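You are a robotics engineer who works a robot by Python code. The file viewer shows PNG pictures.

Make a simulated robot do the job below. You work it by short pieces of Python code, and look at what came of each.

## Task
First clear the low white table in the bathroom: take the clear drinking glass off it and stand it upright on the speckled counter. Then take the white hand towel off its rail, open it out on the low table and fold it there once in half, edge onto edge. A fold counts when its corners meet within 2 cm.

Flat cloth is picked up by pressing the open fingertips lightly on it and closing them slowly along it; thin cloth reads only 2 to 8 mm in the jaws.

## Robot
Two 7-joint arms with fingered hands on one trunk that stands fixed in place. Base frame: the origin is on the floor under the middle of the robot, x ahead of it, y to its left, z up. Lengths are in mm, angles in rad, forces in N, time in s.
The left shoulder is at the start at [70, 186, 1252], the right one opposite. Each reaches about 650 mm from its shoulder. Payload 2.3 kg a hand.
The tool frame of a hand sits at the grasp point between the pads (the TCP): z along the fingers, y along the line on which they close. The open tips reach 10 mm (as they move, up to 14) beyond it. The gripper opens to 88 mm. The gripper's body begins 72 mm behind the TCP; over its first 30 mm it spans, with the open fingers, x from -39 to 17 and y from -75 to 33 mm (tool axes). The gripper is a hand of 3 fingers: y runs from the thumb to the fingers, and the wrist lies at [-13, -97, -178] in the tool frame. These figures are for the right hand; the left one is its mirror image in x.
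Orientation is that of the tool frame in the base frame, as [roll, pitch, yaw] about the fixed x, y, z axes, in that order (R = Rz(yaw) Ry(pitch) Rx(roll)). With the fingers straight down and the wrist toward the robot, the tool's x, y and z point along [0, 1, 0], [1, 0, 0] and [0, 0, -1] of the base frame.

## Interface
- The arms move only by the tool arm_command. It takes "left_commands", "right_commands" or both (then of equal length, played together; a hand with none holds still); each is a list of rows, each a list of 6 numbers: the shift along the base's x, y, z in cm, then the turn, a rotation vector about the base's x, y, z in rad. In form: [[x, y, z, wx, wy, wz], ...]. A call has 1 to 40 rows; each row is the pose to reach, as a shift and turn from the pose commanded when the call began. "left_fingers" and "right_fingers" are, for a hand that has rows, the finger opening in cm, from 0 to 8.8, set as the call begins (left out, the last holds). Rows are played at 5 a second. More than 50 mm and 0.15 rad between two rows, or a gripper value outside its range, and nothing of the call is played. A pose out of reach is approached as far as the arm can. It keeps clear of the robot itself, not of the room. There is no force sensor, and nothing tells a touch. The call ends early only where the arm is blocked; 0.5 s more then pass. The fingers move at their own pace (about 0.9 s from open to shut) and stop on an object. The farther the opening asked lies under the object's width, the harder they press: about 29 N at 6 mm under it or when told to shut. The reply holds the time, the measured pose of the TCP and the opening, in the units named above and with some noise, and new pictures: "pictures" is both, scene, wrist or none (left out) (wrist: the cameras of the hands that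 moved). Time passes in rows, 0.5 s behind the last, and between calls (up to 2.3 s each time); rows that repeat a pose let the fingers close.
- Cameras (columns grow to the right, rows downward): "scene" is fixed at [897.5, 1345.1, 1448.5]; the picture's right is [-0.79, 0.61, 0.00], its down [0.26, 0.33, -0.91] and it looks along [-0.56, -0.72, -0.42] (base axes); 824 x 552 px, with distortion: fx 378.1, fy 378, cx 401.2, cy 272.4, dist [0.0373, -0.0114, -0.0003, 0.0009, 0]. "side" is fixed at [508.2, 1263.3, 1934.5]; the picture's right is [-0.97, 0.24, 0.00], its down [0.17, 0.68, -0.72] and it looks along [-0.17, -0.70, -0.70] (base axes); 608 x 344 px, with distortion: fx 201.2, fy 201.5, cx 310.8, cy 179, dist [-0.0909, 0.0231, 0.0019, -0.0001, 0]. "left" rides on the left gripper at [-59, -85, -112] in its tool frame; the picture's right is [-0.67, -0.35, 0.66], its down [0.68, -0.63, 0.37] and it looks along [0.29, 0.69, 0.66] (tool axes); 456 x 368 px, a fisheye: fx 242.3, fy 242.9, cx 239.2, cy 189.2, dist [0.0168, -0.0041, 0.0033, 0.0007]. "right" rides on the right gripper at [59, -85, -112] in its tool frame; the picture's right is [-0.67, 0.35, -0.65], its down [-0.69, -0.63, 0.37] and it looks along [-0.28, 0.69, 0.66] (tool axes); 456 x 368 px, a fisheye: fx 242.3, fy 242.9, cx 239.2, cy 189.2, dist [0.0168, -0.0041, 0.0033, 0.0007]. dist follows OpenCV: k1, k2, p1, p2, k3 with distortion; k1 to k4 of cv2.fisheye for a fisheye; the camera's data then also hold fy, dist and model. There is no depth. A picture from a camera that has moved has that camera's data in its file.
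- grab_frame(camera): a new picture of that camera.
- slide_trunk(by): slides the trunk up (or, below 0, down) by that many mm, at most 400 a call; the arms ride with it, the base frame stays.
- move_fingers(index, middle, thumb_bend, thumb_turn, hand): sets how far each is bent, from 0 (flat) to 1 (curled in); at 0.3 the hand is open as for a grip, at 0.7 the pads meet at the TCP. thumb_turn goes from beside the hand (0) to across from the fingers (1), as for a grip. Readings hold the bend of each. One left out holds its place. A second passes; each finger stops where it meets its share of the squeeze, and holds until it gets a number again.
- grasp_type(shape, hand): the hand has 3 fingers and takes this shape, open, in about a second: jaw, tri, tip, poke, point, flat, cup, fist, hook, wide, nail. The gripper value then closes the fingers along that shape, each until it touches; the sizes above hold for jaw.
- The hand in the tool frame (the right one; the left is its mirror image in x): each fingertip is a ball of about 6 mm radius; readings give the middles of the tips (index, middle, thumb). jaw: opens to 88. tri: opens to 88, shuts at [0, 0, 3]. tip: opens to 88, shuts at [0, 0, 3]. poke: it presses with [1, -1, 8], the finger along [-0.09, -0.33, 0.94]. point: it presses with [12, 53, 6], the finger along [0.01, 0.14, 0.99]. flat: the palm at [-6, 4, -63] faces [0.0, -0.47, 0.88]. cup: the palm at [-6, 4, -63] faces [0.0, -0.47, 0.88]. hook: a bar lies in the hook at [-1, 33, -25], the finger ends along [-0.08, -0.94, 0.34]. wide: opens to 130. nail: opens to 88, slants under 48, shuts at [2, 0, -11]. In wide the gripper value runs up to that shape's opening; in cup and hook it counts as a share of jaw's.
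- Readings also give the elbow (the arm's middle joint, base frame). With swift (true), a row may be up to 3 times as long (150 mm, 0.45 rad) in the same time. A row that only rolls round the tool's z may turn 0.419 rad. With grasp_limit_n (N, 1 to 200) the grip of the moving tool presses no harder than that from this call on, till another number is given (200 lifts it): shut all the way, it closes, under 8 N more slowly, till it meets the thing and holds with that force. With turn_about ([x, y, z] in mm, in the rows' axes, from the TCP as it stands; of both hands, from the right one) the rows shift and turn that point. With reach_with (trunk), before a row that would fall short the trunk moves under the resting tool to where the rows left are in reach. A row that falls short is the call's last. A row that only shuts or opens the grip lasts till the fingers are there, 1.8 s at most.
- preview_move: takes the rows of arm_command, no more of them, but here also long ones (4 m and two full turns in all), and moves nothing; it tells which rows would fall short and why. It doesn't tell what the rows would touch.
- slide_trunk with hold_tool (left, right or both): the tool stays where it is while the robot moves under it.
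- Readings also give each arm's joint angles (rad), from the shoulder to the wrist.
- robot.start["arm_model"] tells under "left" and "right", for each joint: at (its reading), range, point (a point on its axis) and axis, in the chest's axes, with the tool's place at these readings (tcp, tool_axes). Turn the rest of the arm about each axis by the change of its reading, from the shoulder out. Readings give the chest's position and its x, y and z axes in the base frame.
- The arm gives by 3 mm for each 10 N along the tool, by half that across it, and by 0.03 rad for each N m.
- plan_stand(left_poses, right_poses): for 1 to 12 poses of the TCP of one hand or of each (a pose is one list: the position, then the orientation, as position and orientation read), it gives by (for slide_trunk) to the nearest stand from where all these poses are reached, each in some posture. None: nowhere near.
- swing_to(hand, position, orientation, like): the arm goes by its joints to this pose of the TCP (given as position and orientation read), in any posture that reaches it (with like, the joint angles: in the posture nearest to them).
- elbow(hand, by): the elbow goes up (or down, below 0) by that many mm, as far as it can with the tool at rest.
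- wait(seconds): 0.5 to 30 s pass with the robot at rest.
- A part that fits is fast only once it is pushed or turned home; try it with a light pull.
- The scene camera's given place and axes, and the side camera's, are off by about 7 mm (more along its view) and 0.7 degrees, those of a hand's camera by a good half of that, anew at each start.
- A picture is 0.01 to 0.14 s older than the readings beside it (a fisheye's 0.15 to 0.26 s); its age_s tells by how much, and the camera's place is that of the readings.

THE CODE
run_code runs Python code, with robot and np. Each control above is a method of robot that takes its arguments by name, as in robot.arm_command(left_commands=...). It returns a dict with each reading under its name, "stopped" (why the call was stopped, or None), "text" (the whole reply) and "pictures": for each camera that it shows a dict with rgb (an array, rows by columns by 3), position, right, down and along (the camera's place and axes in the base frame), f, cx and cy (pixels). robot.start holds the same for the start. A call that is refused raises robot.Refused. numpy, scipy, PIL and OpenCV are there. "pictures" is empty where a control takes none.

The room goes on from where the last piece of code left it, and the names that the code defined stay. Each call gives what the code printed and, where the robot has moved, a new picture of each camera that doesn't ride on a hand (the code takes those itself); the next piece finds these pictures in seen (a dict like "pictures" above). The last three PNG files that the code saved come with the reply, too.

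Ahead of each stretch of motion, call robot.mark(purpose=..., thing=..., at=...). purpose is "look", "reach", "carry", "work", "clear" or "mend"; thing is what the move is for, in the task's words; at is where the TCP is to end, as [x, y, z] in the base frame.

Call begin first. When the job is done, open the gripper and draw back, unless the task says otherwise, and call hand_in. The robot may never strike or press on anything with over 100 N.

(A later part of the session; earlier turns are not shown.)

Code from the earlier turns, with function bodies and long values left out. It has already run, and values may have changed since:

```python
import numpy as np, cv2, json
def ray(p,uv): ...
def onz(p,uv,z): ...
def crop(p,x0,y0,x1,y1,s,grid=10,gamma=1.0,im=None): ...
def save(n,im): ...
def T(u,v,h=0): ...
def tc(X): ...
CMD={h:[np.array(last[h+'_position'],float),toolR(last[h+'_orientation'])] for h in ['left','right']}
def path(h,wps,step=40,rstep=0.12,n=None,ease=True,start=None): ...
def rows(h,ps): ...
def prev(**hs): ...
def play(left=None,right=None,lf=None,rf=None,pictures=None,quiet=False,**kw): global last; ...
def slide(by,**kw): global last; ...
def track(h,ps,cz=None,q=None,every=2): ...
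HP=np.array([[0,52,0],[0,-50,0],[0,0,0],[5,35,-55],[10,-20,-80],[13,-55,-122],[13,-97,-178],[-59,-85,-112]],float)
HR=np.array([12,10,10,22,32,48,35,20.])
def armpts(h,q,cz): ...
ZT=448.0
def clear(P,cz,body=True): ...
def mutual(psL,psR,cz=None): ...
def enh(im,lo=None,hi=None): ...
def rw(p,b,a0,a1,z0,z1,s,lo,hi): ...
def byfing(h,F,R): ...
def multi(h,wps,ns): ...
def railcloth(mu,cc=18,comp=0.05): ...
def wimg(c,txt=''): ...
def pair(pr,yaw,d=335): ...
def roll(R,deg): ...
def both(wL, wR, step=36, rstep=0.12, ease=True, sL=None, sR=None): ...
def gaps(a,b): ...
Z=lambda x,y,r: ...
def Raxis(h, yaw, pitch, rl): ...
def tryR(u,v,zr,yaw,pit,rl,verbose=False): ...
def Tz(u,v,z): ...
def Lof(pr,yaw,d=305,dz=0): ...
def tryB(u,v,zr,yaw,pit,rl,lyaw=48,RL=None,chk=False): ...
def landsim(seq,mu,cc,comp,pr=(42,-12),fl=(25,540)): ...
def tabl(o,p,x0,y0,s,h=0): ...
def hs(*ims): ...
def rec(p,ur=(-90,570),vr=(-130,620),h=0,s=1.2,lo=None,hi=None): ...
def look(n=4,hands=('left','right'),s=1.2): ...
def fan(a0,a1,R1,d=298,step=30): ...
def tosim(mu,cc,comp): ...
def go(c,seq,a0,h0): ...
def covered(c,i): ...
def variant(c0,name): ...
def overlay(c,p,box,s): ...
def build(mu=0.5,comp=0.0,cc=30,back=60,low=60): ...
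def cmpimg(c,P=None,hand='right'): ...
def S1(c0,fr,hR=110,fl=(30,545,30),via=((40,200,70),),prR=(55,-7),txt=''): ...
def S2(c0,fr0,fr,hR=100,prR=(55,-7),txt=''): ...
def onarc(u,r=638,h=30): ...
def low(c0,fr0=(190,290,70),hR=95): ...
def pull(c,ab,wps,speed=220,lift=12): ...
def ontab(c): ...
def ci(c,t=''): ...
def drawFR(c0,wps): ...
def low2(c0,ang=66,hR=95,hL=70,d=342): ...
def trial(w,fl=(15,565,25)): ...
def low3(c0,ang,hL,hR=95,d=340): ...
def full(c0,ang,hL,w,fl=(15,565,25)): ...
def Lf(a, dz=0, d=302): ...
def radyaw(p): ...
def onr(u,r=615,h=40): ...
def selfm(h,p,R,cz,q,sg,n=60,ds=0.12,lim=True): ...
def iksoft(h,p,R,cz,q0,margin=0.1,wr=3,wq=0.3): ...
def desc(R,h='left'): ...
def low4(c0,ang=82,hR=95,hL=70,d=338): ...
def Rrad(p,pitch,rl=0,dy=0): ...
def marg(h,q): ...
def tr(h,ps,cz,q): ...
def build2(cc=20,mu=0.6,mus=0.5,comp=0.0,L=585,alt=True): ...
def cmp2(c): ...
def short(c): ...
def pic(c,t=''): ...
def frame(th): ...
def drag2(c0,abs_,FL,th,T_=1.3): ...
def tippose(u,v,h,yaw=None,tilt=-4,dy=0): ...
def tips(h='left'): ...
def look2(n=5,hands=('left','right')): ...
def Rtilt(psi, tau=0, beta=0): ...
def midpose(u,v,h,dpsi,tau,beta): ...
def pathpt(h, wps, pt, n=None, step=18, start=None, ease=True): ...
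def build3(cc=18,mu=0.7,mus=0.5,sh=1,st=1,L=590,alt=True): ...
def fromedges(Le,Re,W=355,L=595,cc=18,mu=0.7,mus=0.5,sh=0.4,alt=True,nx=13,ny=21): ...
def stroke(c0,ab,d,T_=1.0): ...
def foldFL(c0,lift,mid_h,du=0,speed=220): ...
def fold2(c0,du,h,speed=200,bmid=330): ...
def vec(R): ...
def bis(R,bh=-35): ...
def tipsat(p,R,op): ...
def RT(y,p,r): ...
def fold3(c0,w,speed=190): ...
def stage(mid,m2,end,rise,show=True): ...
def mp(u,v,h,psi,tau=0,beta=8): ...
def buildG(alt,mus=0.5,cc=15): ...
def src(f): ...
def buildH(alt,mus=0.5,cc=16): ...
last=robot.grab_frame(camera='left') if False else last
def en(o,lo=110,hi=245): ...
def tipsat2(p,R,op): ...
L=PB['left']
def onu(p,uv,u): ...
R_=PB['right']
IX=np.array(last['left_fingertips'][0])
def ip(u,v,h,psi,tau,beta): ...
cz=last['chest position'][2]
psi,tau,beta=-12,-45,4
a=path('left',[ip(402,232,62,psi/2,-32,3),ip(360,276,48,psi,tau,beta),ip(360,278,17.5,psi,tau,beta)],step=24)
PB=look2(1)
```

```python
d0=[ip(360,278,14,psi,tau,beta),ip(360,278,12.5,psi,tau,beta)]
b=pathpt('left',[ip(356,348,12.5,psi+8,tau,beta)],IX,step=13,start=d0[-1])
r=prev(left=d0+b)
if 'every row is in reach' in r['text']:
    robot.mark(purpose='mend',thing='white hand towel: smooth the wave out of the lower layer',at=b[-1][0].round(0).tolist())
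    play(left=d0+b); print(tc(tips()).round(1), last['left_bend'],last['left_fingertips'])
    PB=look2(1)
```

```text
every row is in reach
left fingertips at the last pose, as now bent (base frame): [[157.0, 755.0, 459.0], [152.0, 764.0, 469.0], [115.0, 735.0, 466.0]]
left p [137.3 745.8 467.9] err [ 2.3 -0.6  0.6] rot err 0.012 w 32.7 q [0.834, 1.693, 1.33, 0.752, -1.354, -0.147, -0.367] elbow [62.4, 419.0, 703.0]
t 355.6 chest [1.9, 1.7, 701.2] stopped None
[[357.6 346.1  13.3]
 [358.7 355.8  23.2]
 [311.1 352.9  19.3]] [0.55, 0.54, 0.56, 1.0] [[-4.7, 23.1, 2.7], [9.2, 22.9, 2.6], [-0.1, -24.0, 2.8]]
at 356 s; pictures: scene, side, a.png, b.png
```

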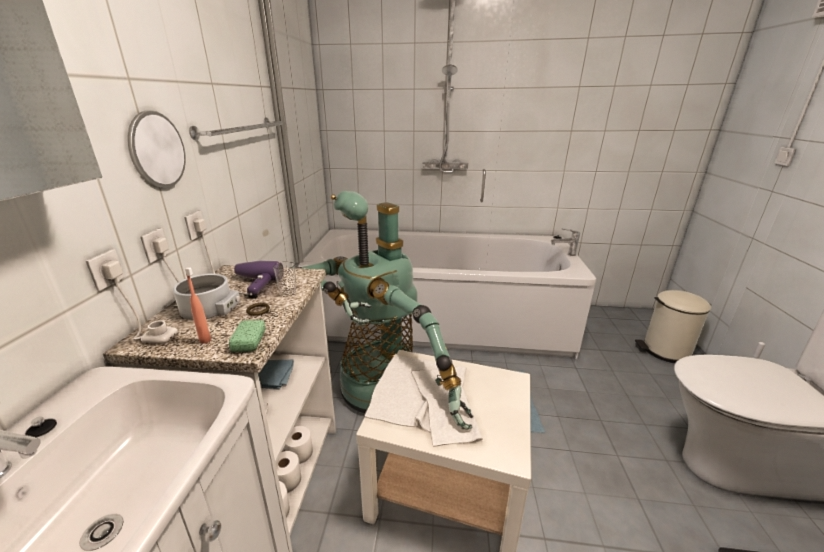

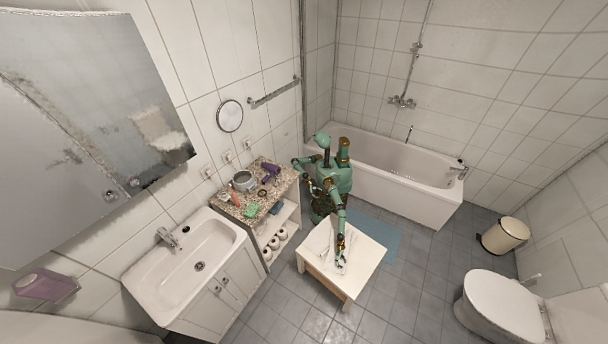

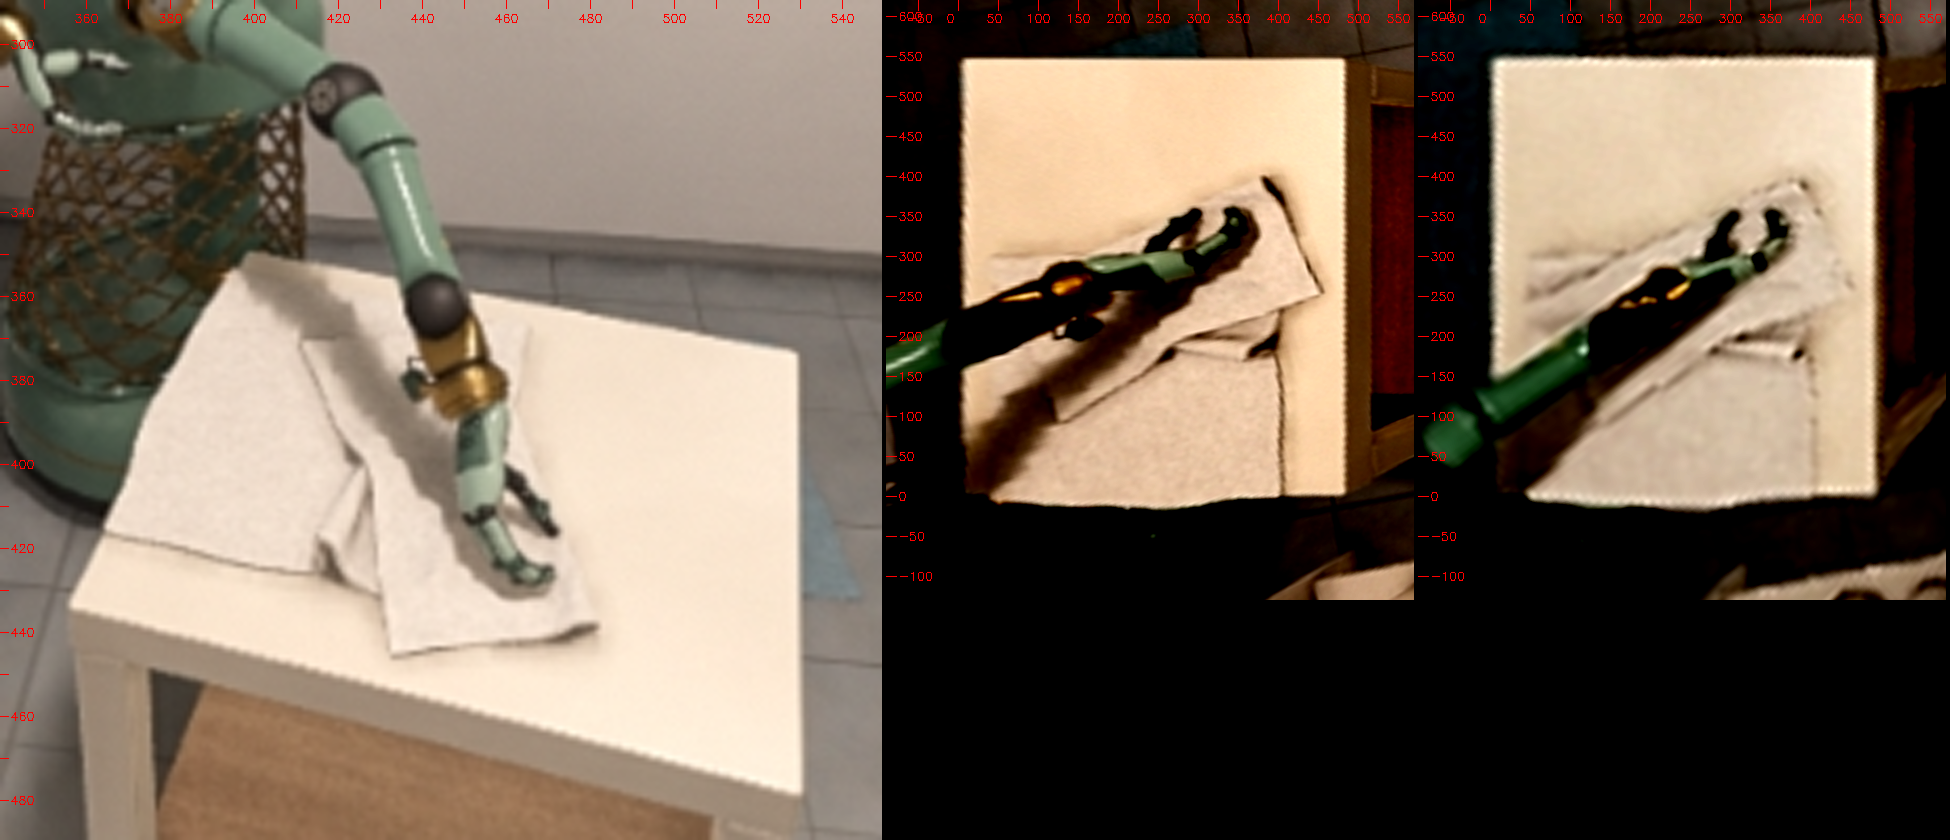

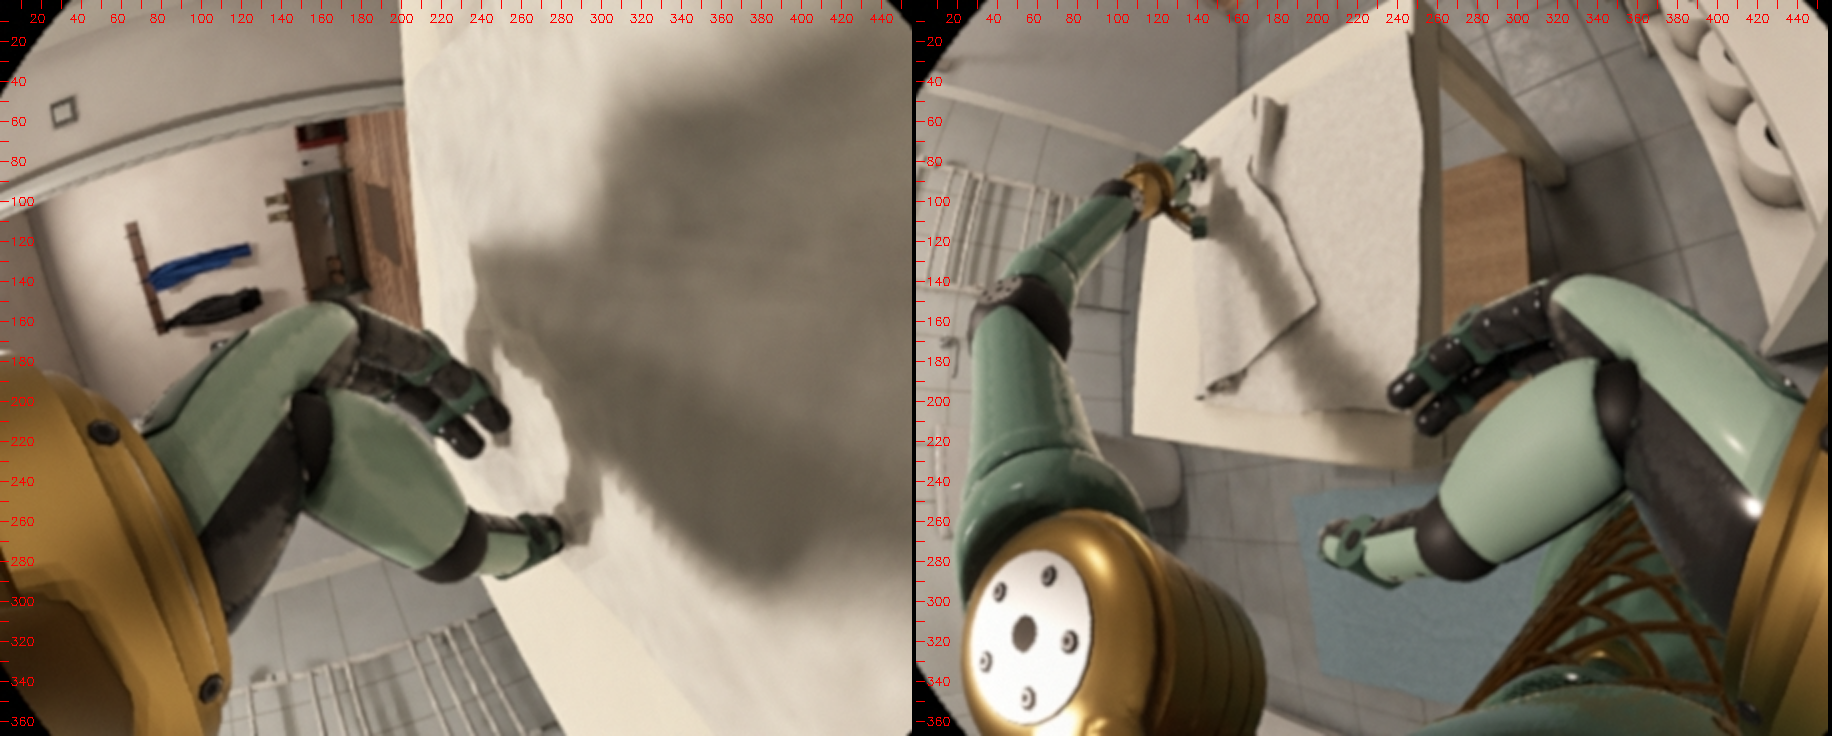

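```python
b=pathpt('left',[ip(330,386,12.3,0,-48,4)],IX,step=12)
track('left',b,every=2)
r=prev(left=b)
if 'every row is in reach' in r['text']:
    robot.mark(purpose='mend',thing='white hand towel: smooth the wave out of the lower layer',at=b[-1][0].round(0).tolist())
    play(left=b); print(tc(tips()).round(1), last['left_bend'],last['left_fingertips'])
    PB=look2(2)
```

```text
1 [130. 748. 467.] [0.87, 1.67, 1.27, 0.7, -1.24, -0.16, -0.47] e 0 0.00 elb [ 66. 416. 696.] wr [117. 602. 608.] d 429
3 [112. 754. 467.] [0.95, 1.65, 1.11, 0.65, -1.01, -0.13, -0.63] e 0 0.00 elb [ 66. 416. 692.] wr [104. 606. 605.] d 432
5 [ 96. 760. 467.] [1.15, 1.63, 0.82, 0.58, -0.69, -0.12, -0.89] e 0 0.00 elb [ 66. 415. 686.] wr [ 93. 609. 603.] d 435
6 [ 93. 761. 467.] [1.22, 1.63, 0.73, 0.56, -0.61, -0.12, -0.96] e 0 0.00 elb [ 67. 415. 685.] wr [ 91. 609. 602.] d 436
every row is in reach
left fingertips at the last pose, as now bent (base frame): [[114.0, 772.0, 459.0], [109.0, 780.0, 469.0], [73.0, 748.0, 466.0]]
left p [ 93.6 760.  467. ] err [ 0.6 -1.2 -0.2] rot err 0.012 w 33.6 q [1.035, 1.669, 0.97, 0.625, -0.792, -0.103, -0.815] elbow [57.6, 414.2, 690.4]
t 357.3 chest [1.1, 1.8, 698.2] stopped None
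[[329.9 384.5  12.3]
 [330.4 393.7  22.7]
 [283.1 387.9  18.5]] [0.54, 0.54, 0.56, 1.0] [[-4.7, 23.1, 2.7], [9.2, 22.9, 2.6], [-0.1, -24.0, 2.8]]
at 357 s; pictures: scene, side, a.png, b.png
```

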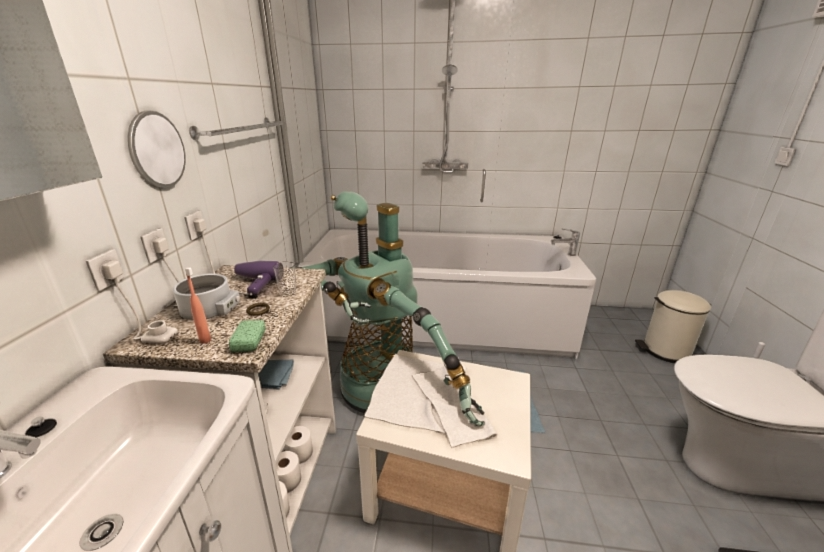

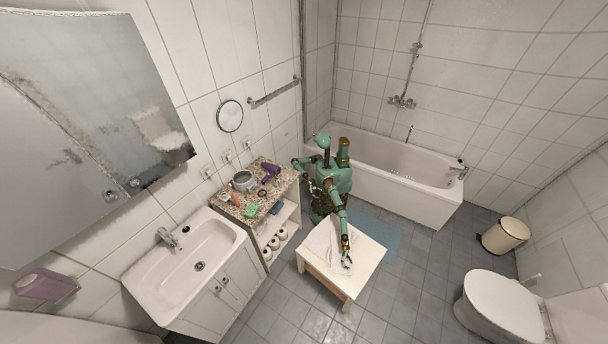

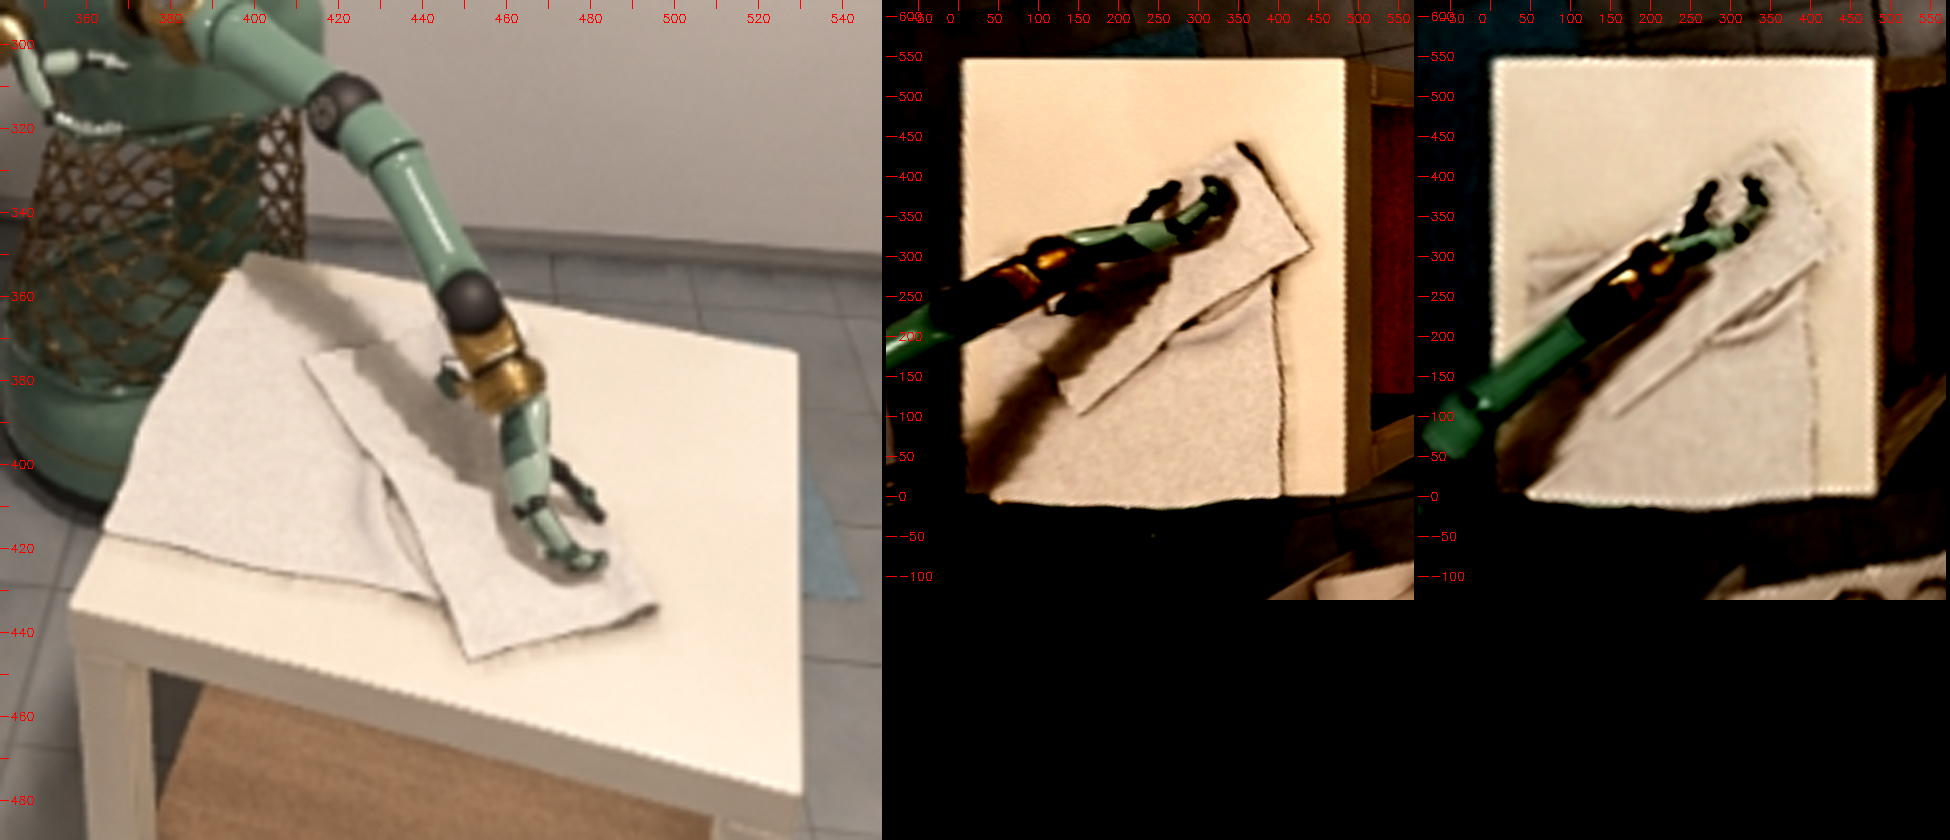

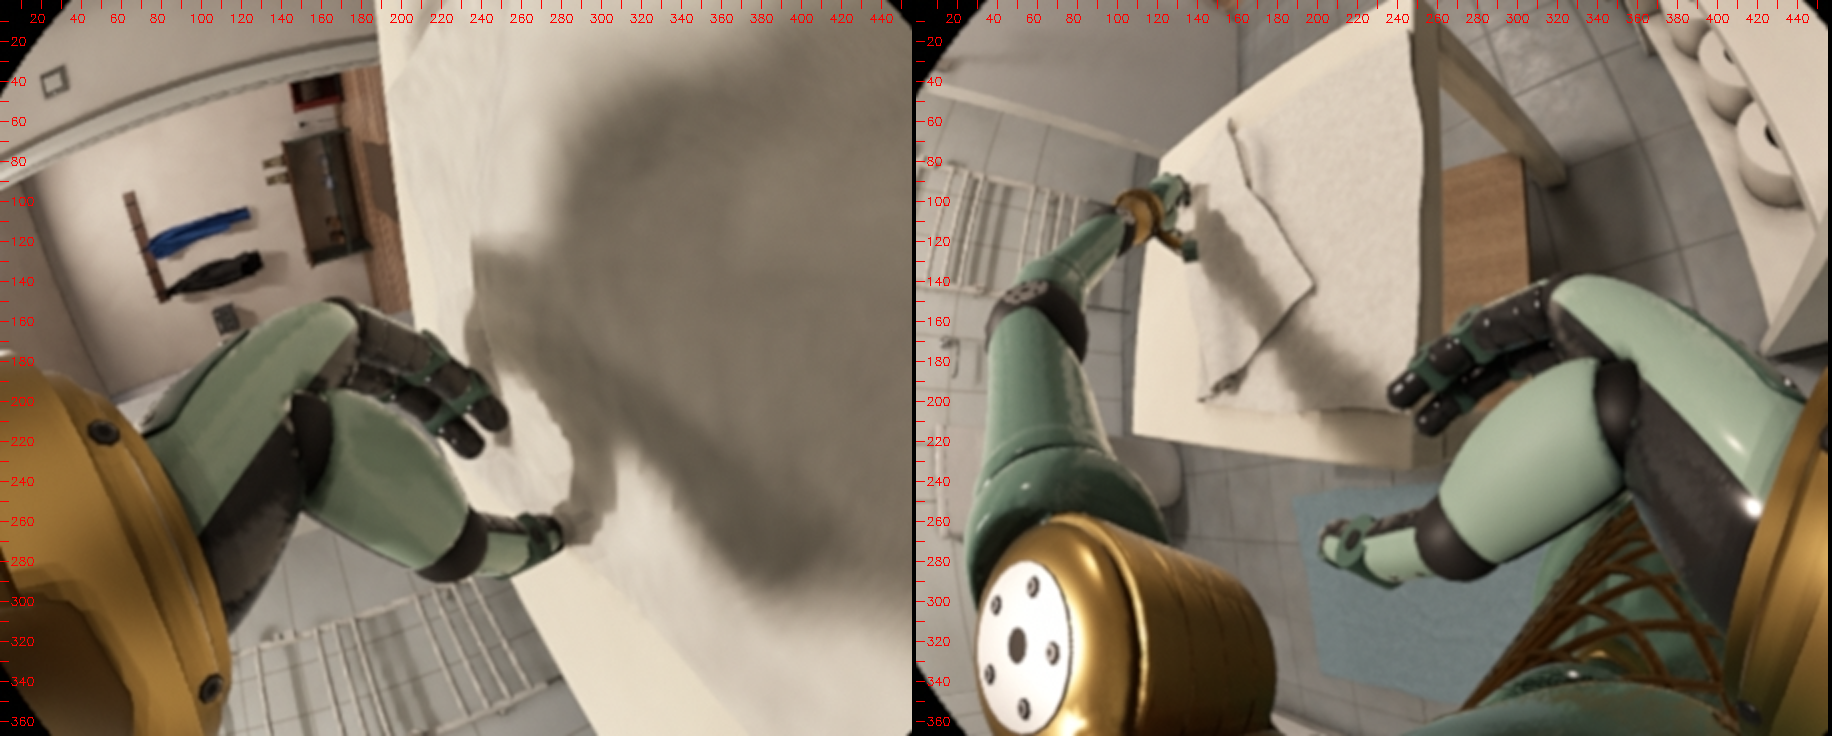

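```python
S=PB['scene']; R_=PB['right']
save('a.png',hs(enh(crop(S,405,365,505,455,10),120,245),enh(crop(R_,140,40,215,160,7.5),120,235)))
for n,uv,h in [('FR',(451.2,446.7),3),('P',(496,434),8),('x',(444.5,433),5),('FL',(411,374.5),7),('NR',(364,415.7),3)]: print(n,tc(onz(S,uv,ZT+h)).round(0))
for cz_ in (700,650,620):
    q=np.array(last['right_joint angles']); X,r_,_,_=armpts('right',q,cz_); print(cz_,(clear(X,cz_)-r_).round(0), tc(X[2]).round(0))
def cp(u,v,h,psi,tau,span):
    # midpoint of thumb and middle tips at (u,v,h), both at one height
    t=np.array([0,-span/2-0.5,3.]); m=np.array([9.2,span/2-0.5,3.]); beta=-np.degrees(np.arctan2(9.2*np.sin(np.radians(tau)),span))
    R=Rtilt(psi+34.7,tau,beta); return (T(u,v,h)-R@(t+m)/2,R)
q0=np.array(last['left_joint angles'])
for cz_,tau_,ps_ in [(700,48,84),(660,42,82),(650,42,82),(620,38,80)]:
    g=cp(403,326,9,ps_,tau_,59); a=path('left',[(CMD['left'][0]+[0,0,25],None),(T(350,330,75),Rtilt(42+34.7,0,-22)),(g[0]+[0,0,45],g[1]),g],step=35)
    print(cz_,tau_,len(a),tipsat2(*g,46)); q=track('left',a,cz=cz_,every=6); X,r_,_,_=armpts('left',q,cz_); print(' lowest',(X[:,2]-ZT-r_).round(0))
```

```text
FR [441. 311.   3.]
P [354. 442.   8.]
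x [397. 280.   5.]
FL [154.  99.   7.]
NR [402.  -1.   3.]
700 [123.  53.  88.  75.  61.  39.  69.  55. 172. 109.] [  28. -125.  185.]
650 [123.  53.  88.  75.  61.  39.  69.  55. 172. 109.] [  28. -125.  135.]
620 [123.  53.  88.  75.  61.  39.  69.  55. 172. 109.] [  28. -125.  105.]
700 48 21 [[412.8, 354.1, 19.2], [403.6, 356.3, 8.9], [403.3, 295.6, 8.6]]
1 [ 93. 761. 484.] [0.87, 1.7, 1.19, 0.64, -0.98, -0.15, -0.68] e 0 0.00 elb [ 59. 416. 699.] wr [ 91. 610. 619.] d 432
7 [131. 746. 520.] [0.23, 1.88, 1.67, 0.9, -1.0, -0.04, 0.21] e 0 0.00 elb [ 61. 411. 747.] wr [ 99. 599. 656.] d 416
13 [179. 745. 522.] [-0.18, 1.88, 1.91, 0.93, -0.5, 0.1, 0.61] e 0 0.00 elb [ 86. 411. 747.] wr [120. 593. 643.] d 414
19 [207. 766. 500.] [-0.42, 1.58, 2.54, 0.6, 0.79, 0.1, -0.39] e 0 0.00 elb [ 83. 415. 682.] wr [136. 603. 598.] d 434
21 [207. 766. 462.] [0.21, 1.28, 2.48, 0.21, 1.69, 0.12, -1.88] e 2 0.00 elb [105. 401. 628.] wr [136. 601. 560.] d 442
 lowest [  9.  -1.   5.  30.  26.  32.  77. 103. 140. 111.]
660 42 21 [[414.5, 353.9, 18.1], [404.3, 356.3, 8.8], [402.5, 295.7, 8.6]]
1 [ 93. 761. 484.] [0.7, 1.82, 1.5, 0.75, -1.2, -0.24, -0.56] e 0 0.00 elb [ 47. 413. 686.] wr [ 91. 610. 619.] d 426
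7 [128. 746. 519.] [0.42, 1.97, 1.7, 0.92, -1.13, -0.19, 0.14] e 0 0.00 elb [ 45. 405. 724.] wr [ 97. 600. 656.] d 415
13 [177. 744. 522.] [-0.05, 1.99, 1.86, 0.96, -0.81, -0.03, 0.82] e 0 0.00 elb [ 81. 404. 733.] wr [122. 594. 648.] d 412
19 [208. 766. 499.] [-0.44, 1.76, 2.32, 0.61, -0.64, -0.15, 1.23] e 0 0.00 elb [ 95. 414. 677.] wr [142. 611. 612.] d 434
21 [208. 766. 462.] [-0.09, 1.51, 2.54, 0.46, -1.48, -0.26, 1.49] e 0 0.00 elb [ 87. 414. 633.] wr [142. 611. 575.] d 439
 lowest [  8.  -1.   4.  33.  33.  42.  92. 108. 145. 121.]
650 42 21 [[414.5, 353.9, 18.1], [404.3, 356.3, 8.8], [402.5, 295.7, 8.6]]
1 [ 93. 761. 484.] [0.68, 1.85, 1.55, 0.77, -1.22, -0.27, -0.56] e 0 0.00 elb [ 44. 412. 681.] wr [ 91. 610. 619.] d 425
7 [128. 746. 519.] [0.46, 1.99, 1.72, 0.92, -1.15, -0.23, 0.12] e 0 0.00 elb [ 41. 404. 717.] wr [ 97. 600. 656.] d 415
13 [177. 744. 522.] [0.0, 2.01, 1.86, 0.96, -0.89, -0.07, 0.85] e 0 0.00 elb [ 76. 402. 727.] wr [122. 594. 648.] d 411
19 [208. 766. 499.] [-0.32, 1.78, 2.24, 0.63, -0.71, -0.17, 1.28] e 0 0.00 elb [ 93. 414. 674.] wr [142. 611. 612.] d 433
21 [208. 766. 462.] [-0.26, 1.59, 2.54, 0.52, -1.34, -0.23, 1.53] e 0 0.00 elb [ 86. 415. 636.] wr [142. 611. 575.] d 437
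 lowest [  8.  -1.   4.  33.  33.  42.  92. 108. 148. 123.]
620 38 20 [[415.8, 353.5, 17.4], [405.1, 356.2, 8.8], [401.6, 295.7, 8.6]]
1 [ 93. 761. 484.] [0.69, 1.91, 1.67, 0.79, -1.27, -0.37, -0.6] e 0 0.00 elb [ 37. 409. 664.] wr [ 91. 610. 619.] d 424
7 [129. 746. 520.] [0.52, 2.04, 1.81, 0.91, -1.2, -0.35, 0.09] e 0 0.00 elb [ 33. 400. 695.] wr [ 98. 599. 656.] d 416
13 [181. 746. 522.] [0.19, 2.02, 1.93, 0.89, -1.07, -0.27, 0.87] e 0 0.00 elb [ 63. 402. 700.] wr [127. 598. 649.] d 417
19 [208. 766. 474.] [-0.11, 1.69, 2.43, 0.49, -1.07, -0.39, 1.2] e 0 0.00 elb [ 89. 415. 630.] wr [145. 617. 597.] d 438
20 [208. 766. 462.] [-0.15, 1.64, 2.54, 0.46, -1.16, -0.38, 1.21] e 0 0.00 elb [ 90. 415. 621.] wr [145. 617. 585.] d 439
 lowest [  7.  -1.   4.  36.  37.  49. 102. 110. 133. 120.]
at 357 s; pictures: a.png
```

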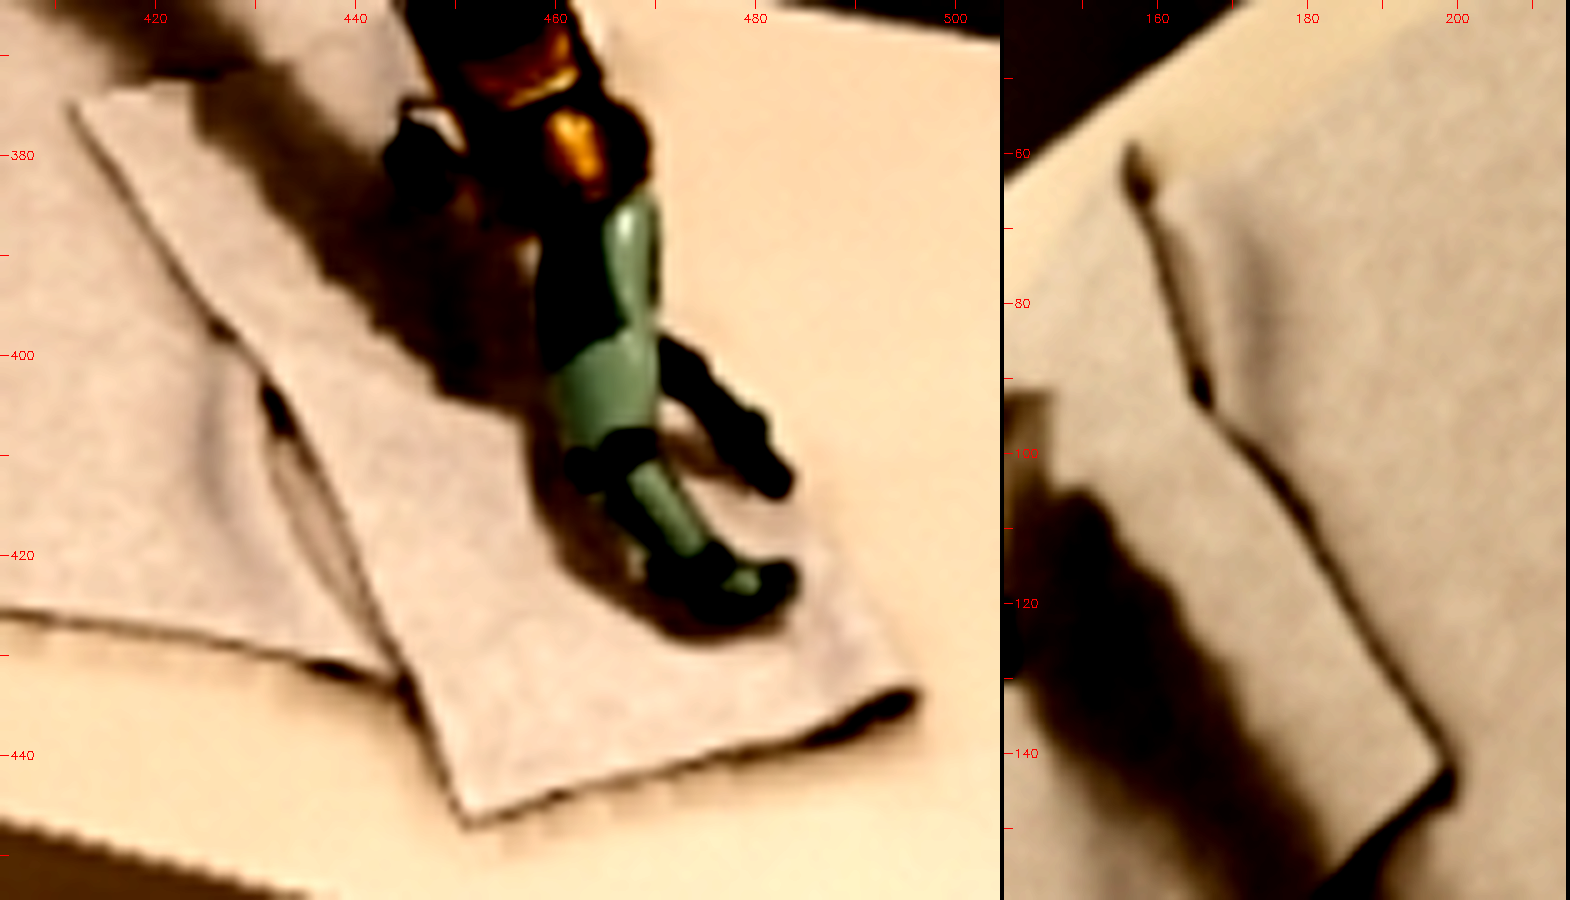

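```python
b=pathpt('left',[ip(319,395,12.3,2,-48,4)],IX,step=6,ease=False)
r=prev(left=b)
if 'every row is in reach' in r['text']:
    robot.mark(purpose='mend',thing='white hand towel: smooth the wave out of the lower layer',at=b[-1][0].round(0).tolist())
    play(left=b); print(tc(tips()).round(1))
    PB=look2(3,hands=('right',))
    S=PB['scene']; save('c.png',enh(crop(S,405,365,505,455,10),120,245))
```

```text
every row is in reach
left fingertips at the last pose, as now bent (base frame): [[100.0, 773.0, 459.0], [95.0, 781.0, 469.0], [60.0, 748.0, 466.0]]
left p [ 82.2 761.3 467.7] err [ 3.  -0.4  0.5] rot err 0.010 w 33.2 q [1.009, 1.672, 0.941, 0.62, -0.775, -0.094, -0.77] elbow [59.7, 417.2, 687.7]
t 358.2 chest [1.1, 1.6, 698.2] stopped None
[[321.3 392.9  13. ]
 [321.4 402.1  23.4]
 [274.4 394.6  19.2]]
at 358 s; pictures: scene, side, a.png, b.png, c.png
```

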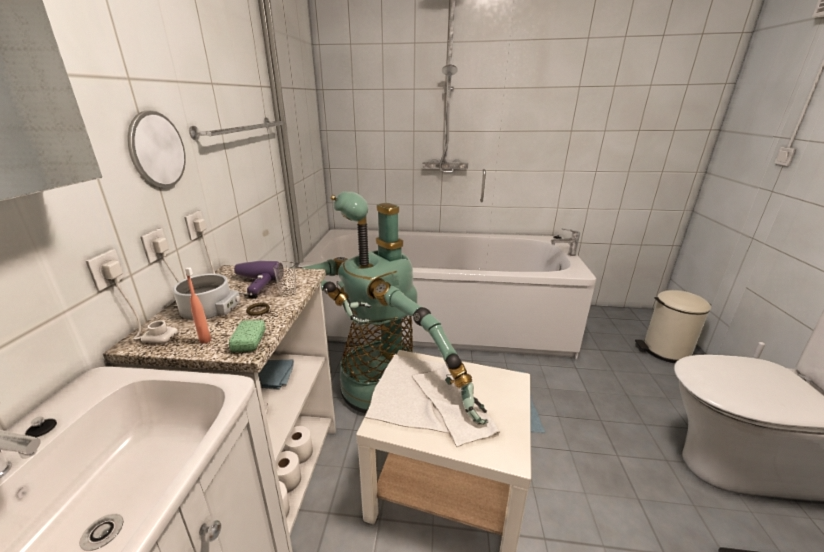

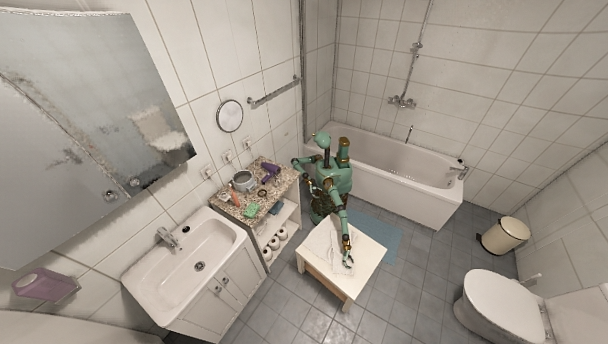

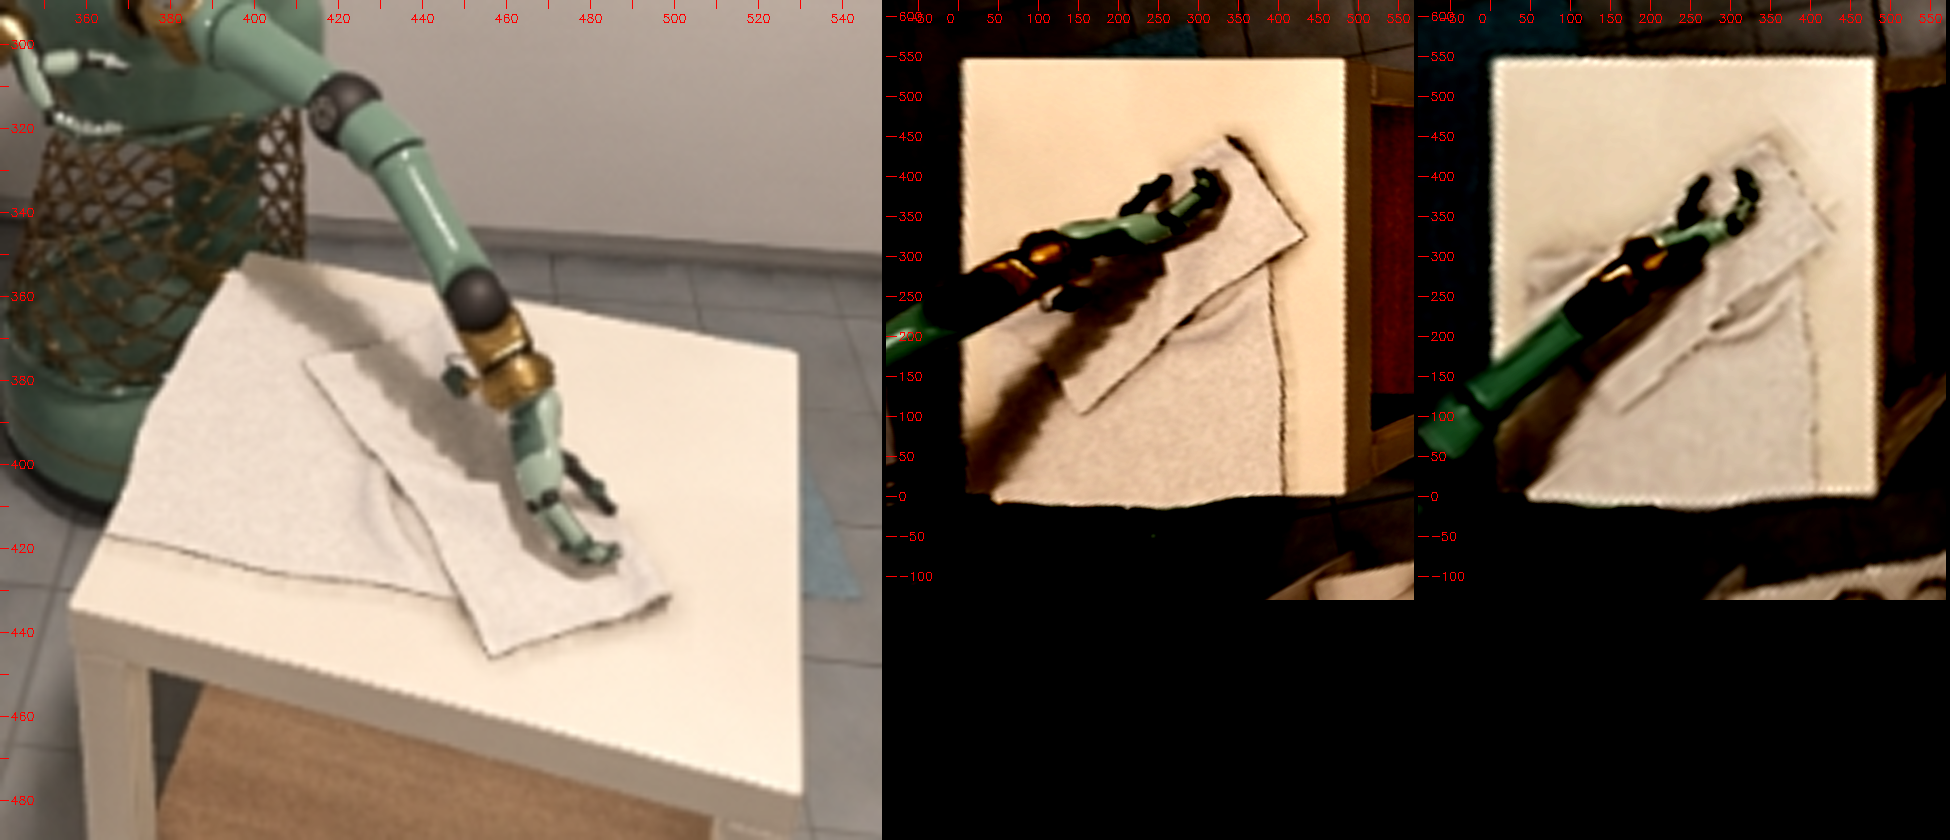

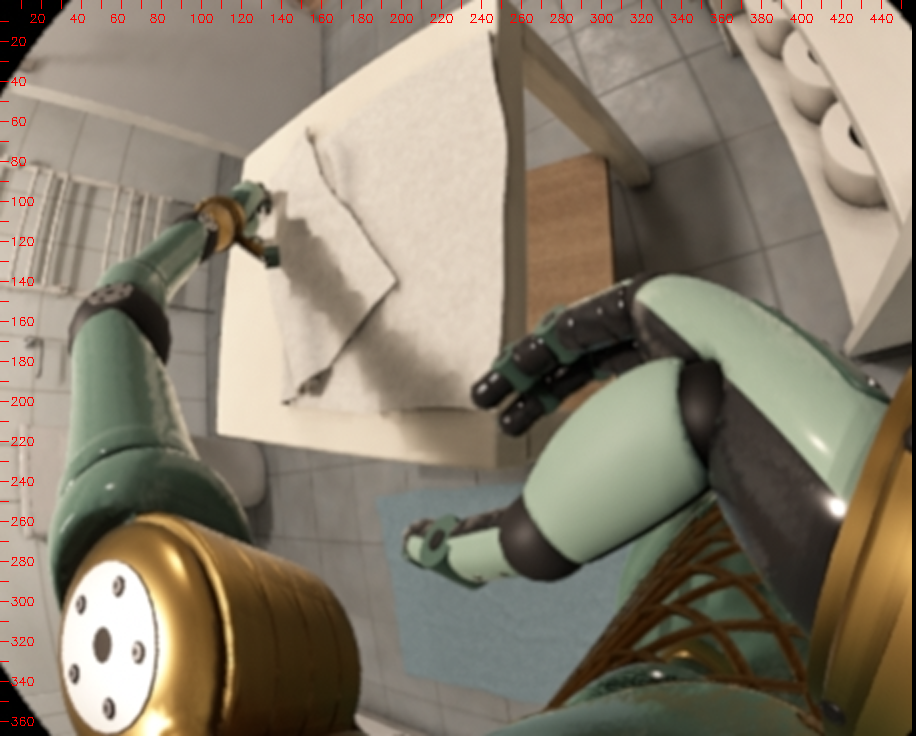

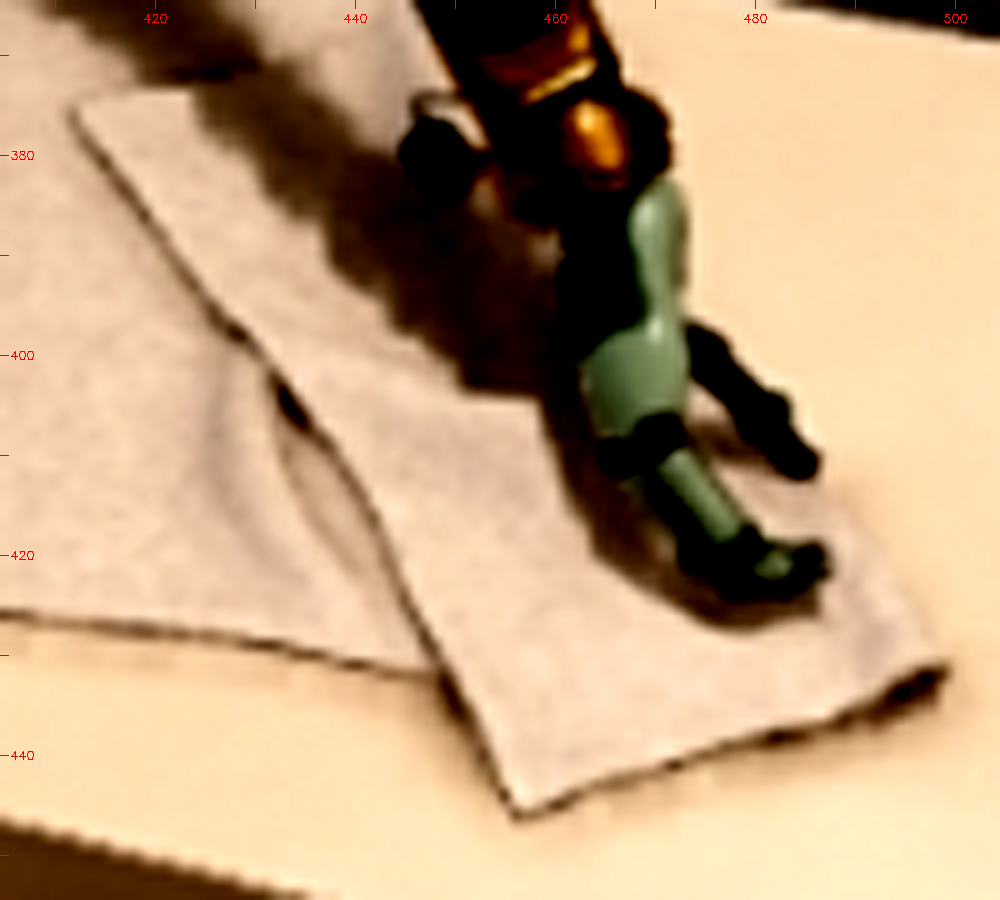

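```python
g=cp(400,334,9,95,45,54); print(tipsat2(*g,41))
a=path('left',[(CMD['left'][0]+[0,0,28],Rtilt(6+34.7,-44,1)),(T(350,350,95),Rtilt(47+34.7,0,-24)),(g[0]+[0,0,102],g[1])],step=38,rstep=0.135)
print(len(a)); q=track('left',a,every=4); q=track('left',[g],cz=635,q=q); X,r_,_,_=armpts('left',q,635); print(' lowest',(X[:,2]-ZT-r_).round(0))
r=prev(left=a)
if 'every row is in reach' in r['text']:
    robot.mark(purpose='reach',thing='white hand towel: far right corner, to pinch it',at=g[0].round(0).tolist())
    play(left=a,lf=42); print(tc(tips()).round(1))
    if tc(tips())[:,2].min()>100:
        slide(-65); print(tc(tips()).round(1),last['left_fingertips'])
    PB=look2(4)
```

```text
[[404.8, 361.1, 18.7], [394.8, 361.4, 8.8], [406.0, 306.8, 8.6]]
18
1 [ 79. 762. 485.] [0.88, 1.71, 1.15, 0.62, -0.9, -0.17, -0.66] e 0 0.00 elb [ 56. 415. 698.] wr [ 82. 612. 622.] d 433
5 [103. 759. 526.] [0.47, 1.85, 1.55, 0.77, -1.0, -0.15, -0.01] e 0 0.00 elb [ 52. 412. 734.] wr [ 86. 609. 662.] d 425
9 [147. 755. 542.] [-0.25, 1.94, 1.85, 0.9, -0.72, 0.05, 0.65] e 0 0.00 elb [ 91. 407. 757.] wr [112. 599. 666.] d 416
13 [176. 759. 556.] [-0.6, 2.0, 2.0, 0.9, -0.3, 0.04, 0.96] e 0 0.00 elb [121. 402. 757.] wr [138. 595. 670.] d 416
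17 [198. 770. 564.] [-0.93, 2.03, 2.12, 0.77, 0.05, -0.08, 1.31] e 0 0.00 elb [144. 400. 739.] wr [165. 600. 669.] d 425
18 [200. 771. 564.] [-0.96, 2.03, 2.13, 0.75, 0.08, -0.1, 1.35] e 0 0.00 elb [146. 400. 737.] wr [167. 600. 669.] d 426
1 [200. 771. 462.] [-1.12, 1.92, 2.44, 0.67, -1.04, -0.1, 2.34] e 0 0.00 elb [136. 406. 647.] wr [167. 600. 567.] d 431
 lowest [  9.  -1.   4.  32.  29.  36.  84. 104. 159. 124.]
every row is in reach
left fingertips at the last pose, as now bent (base frame): [[192.0, 791.0, 568.0], [183.0, 785.0, 558.0], [219.0, 753.0, 558.0]]
left p [202.2 769.2 563.5] err [ 1.8 -1.7 -0.9] rot err 0.008 w 41.5 q [-0.948, 2.068, 2.087, 0.82, 0.29, -0.061, 1.173] elbow [150.1, 399.5, 743.7]
t 362.8 chest [3.2, 3.0, 698.8] stopped None
[[404.8 358.1 120.3]
 [395.8 359.5 109.6]
 [406.3 303.2 110.3]]
left p [201.7 768.9 498.2] err [ 1.3 -2.  -1.2] rot err 0.006 w 41.5 q [-0.953, 2.065, 2.091, 0.815, 0.304, -0.063, 1.162] elbow [152.9, 399.9, 676.5]
right p [155.6 182.6 565.7] err [0.8 1.4 0.7] rot err 0.007 w 45.6 q [1.665, 0.101, 1.578, 2.04, -1.398, -0.548, 2.091] elbow [301.9, -185.9, 655.3]
t 364.2 chest [2.4, 2.1, 635.3] stopped None
[[404.3 358.1  55. ]
 [395.2 359.5  44.2]
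 [405.7 303.3  45. ]] [[-4.9, 26.6, 2.8], [9.1, 27.4, 4.3], [-0.4, -29.0, 2.6]]
at 364 s; pictures: scene, side, a.png, b.png
```

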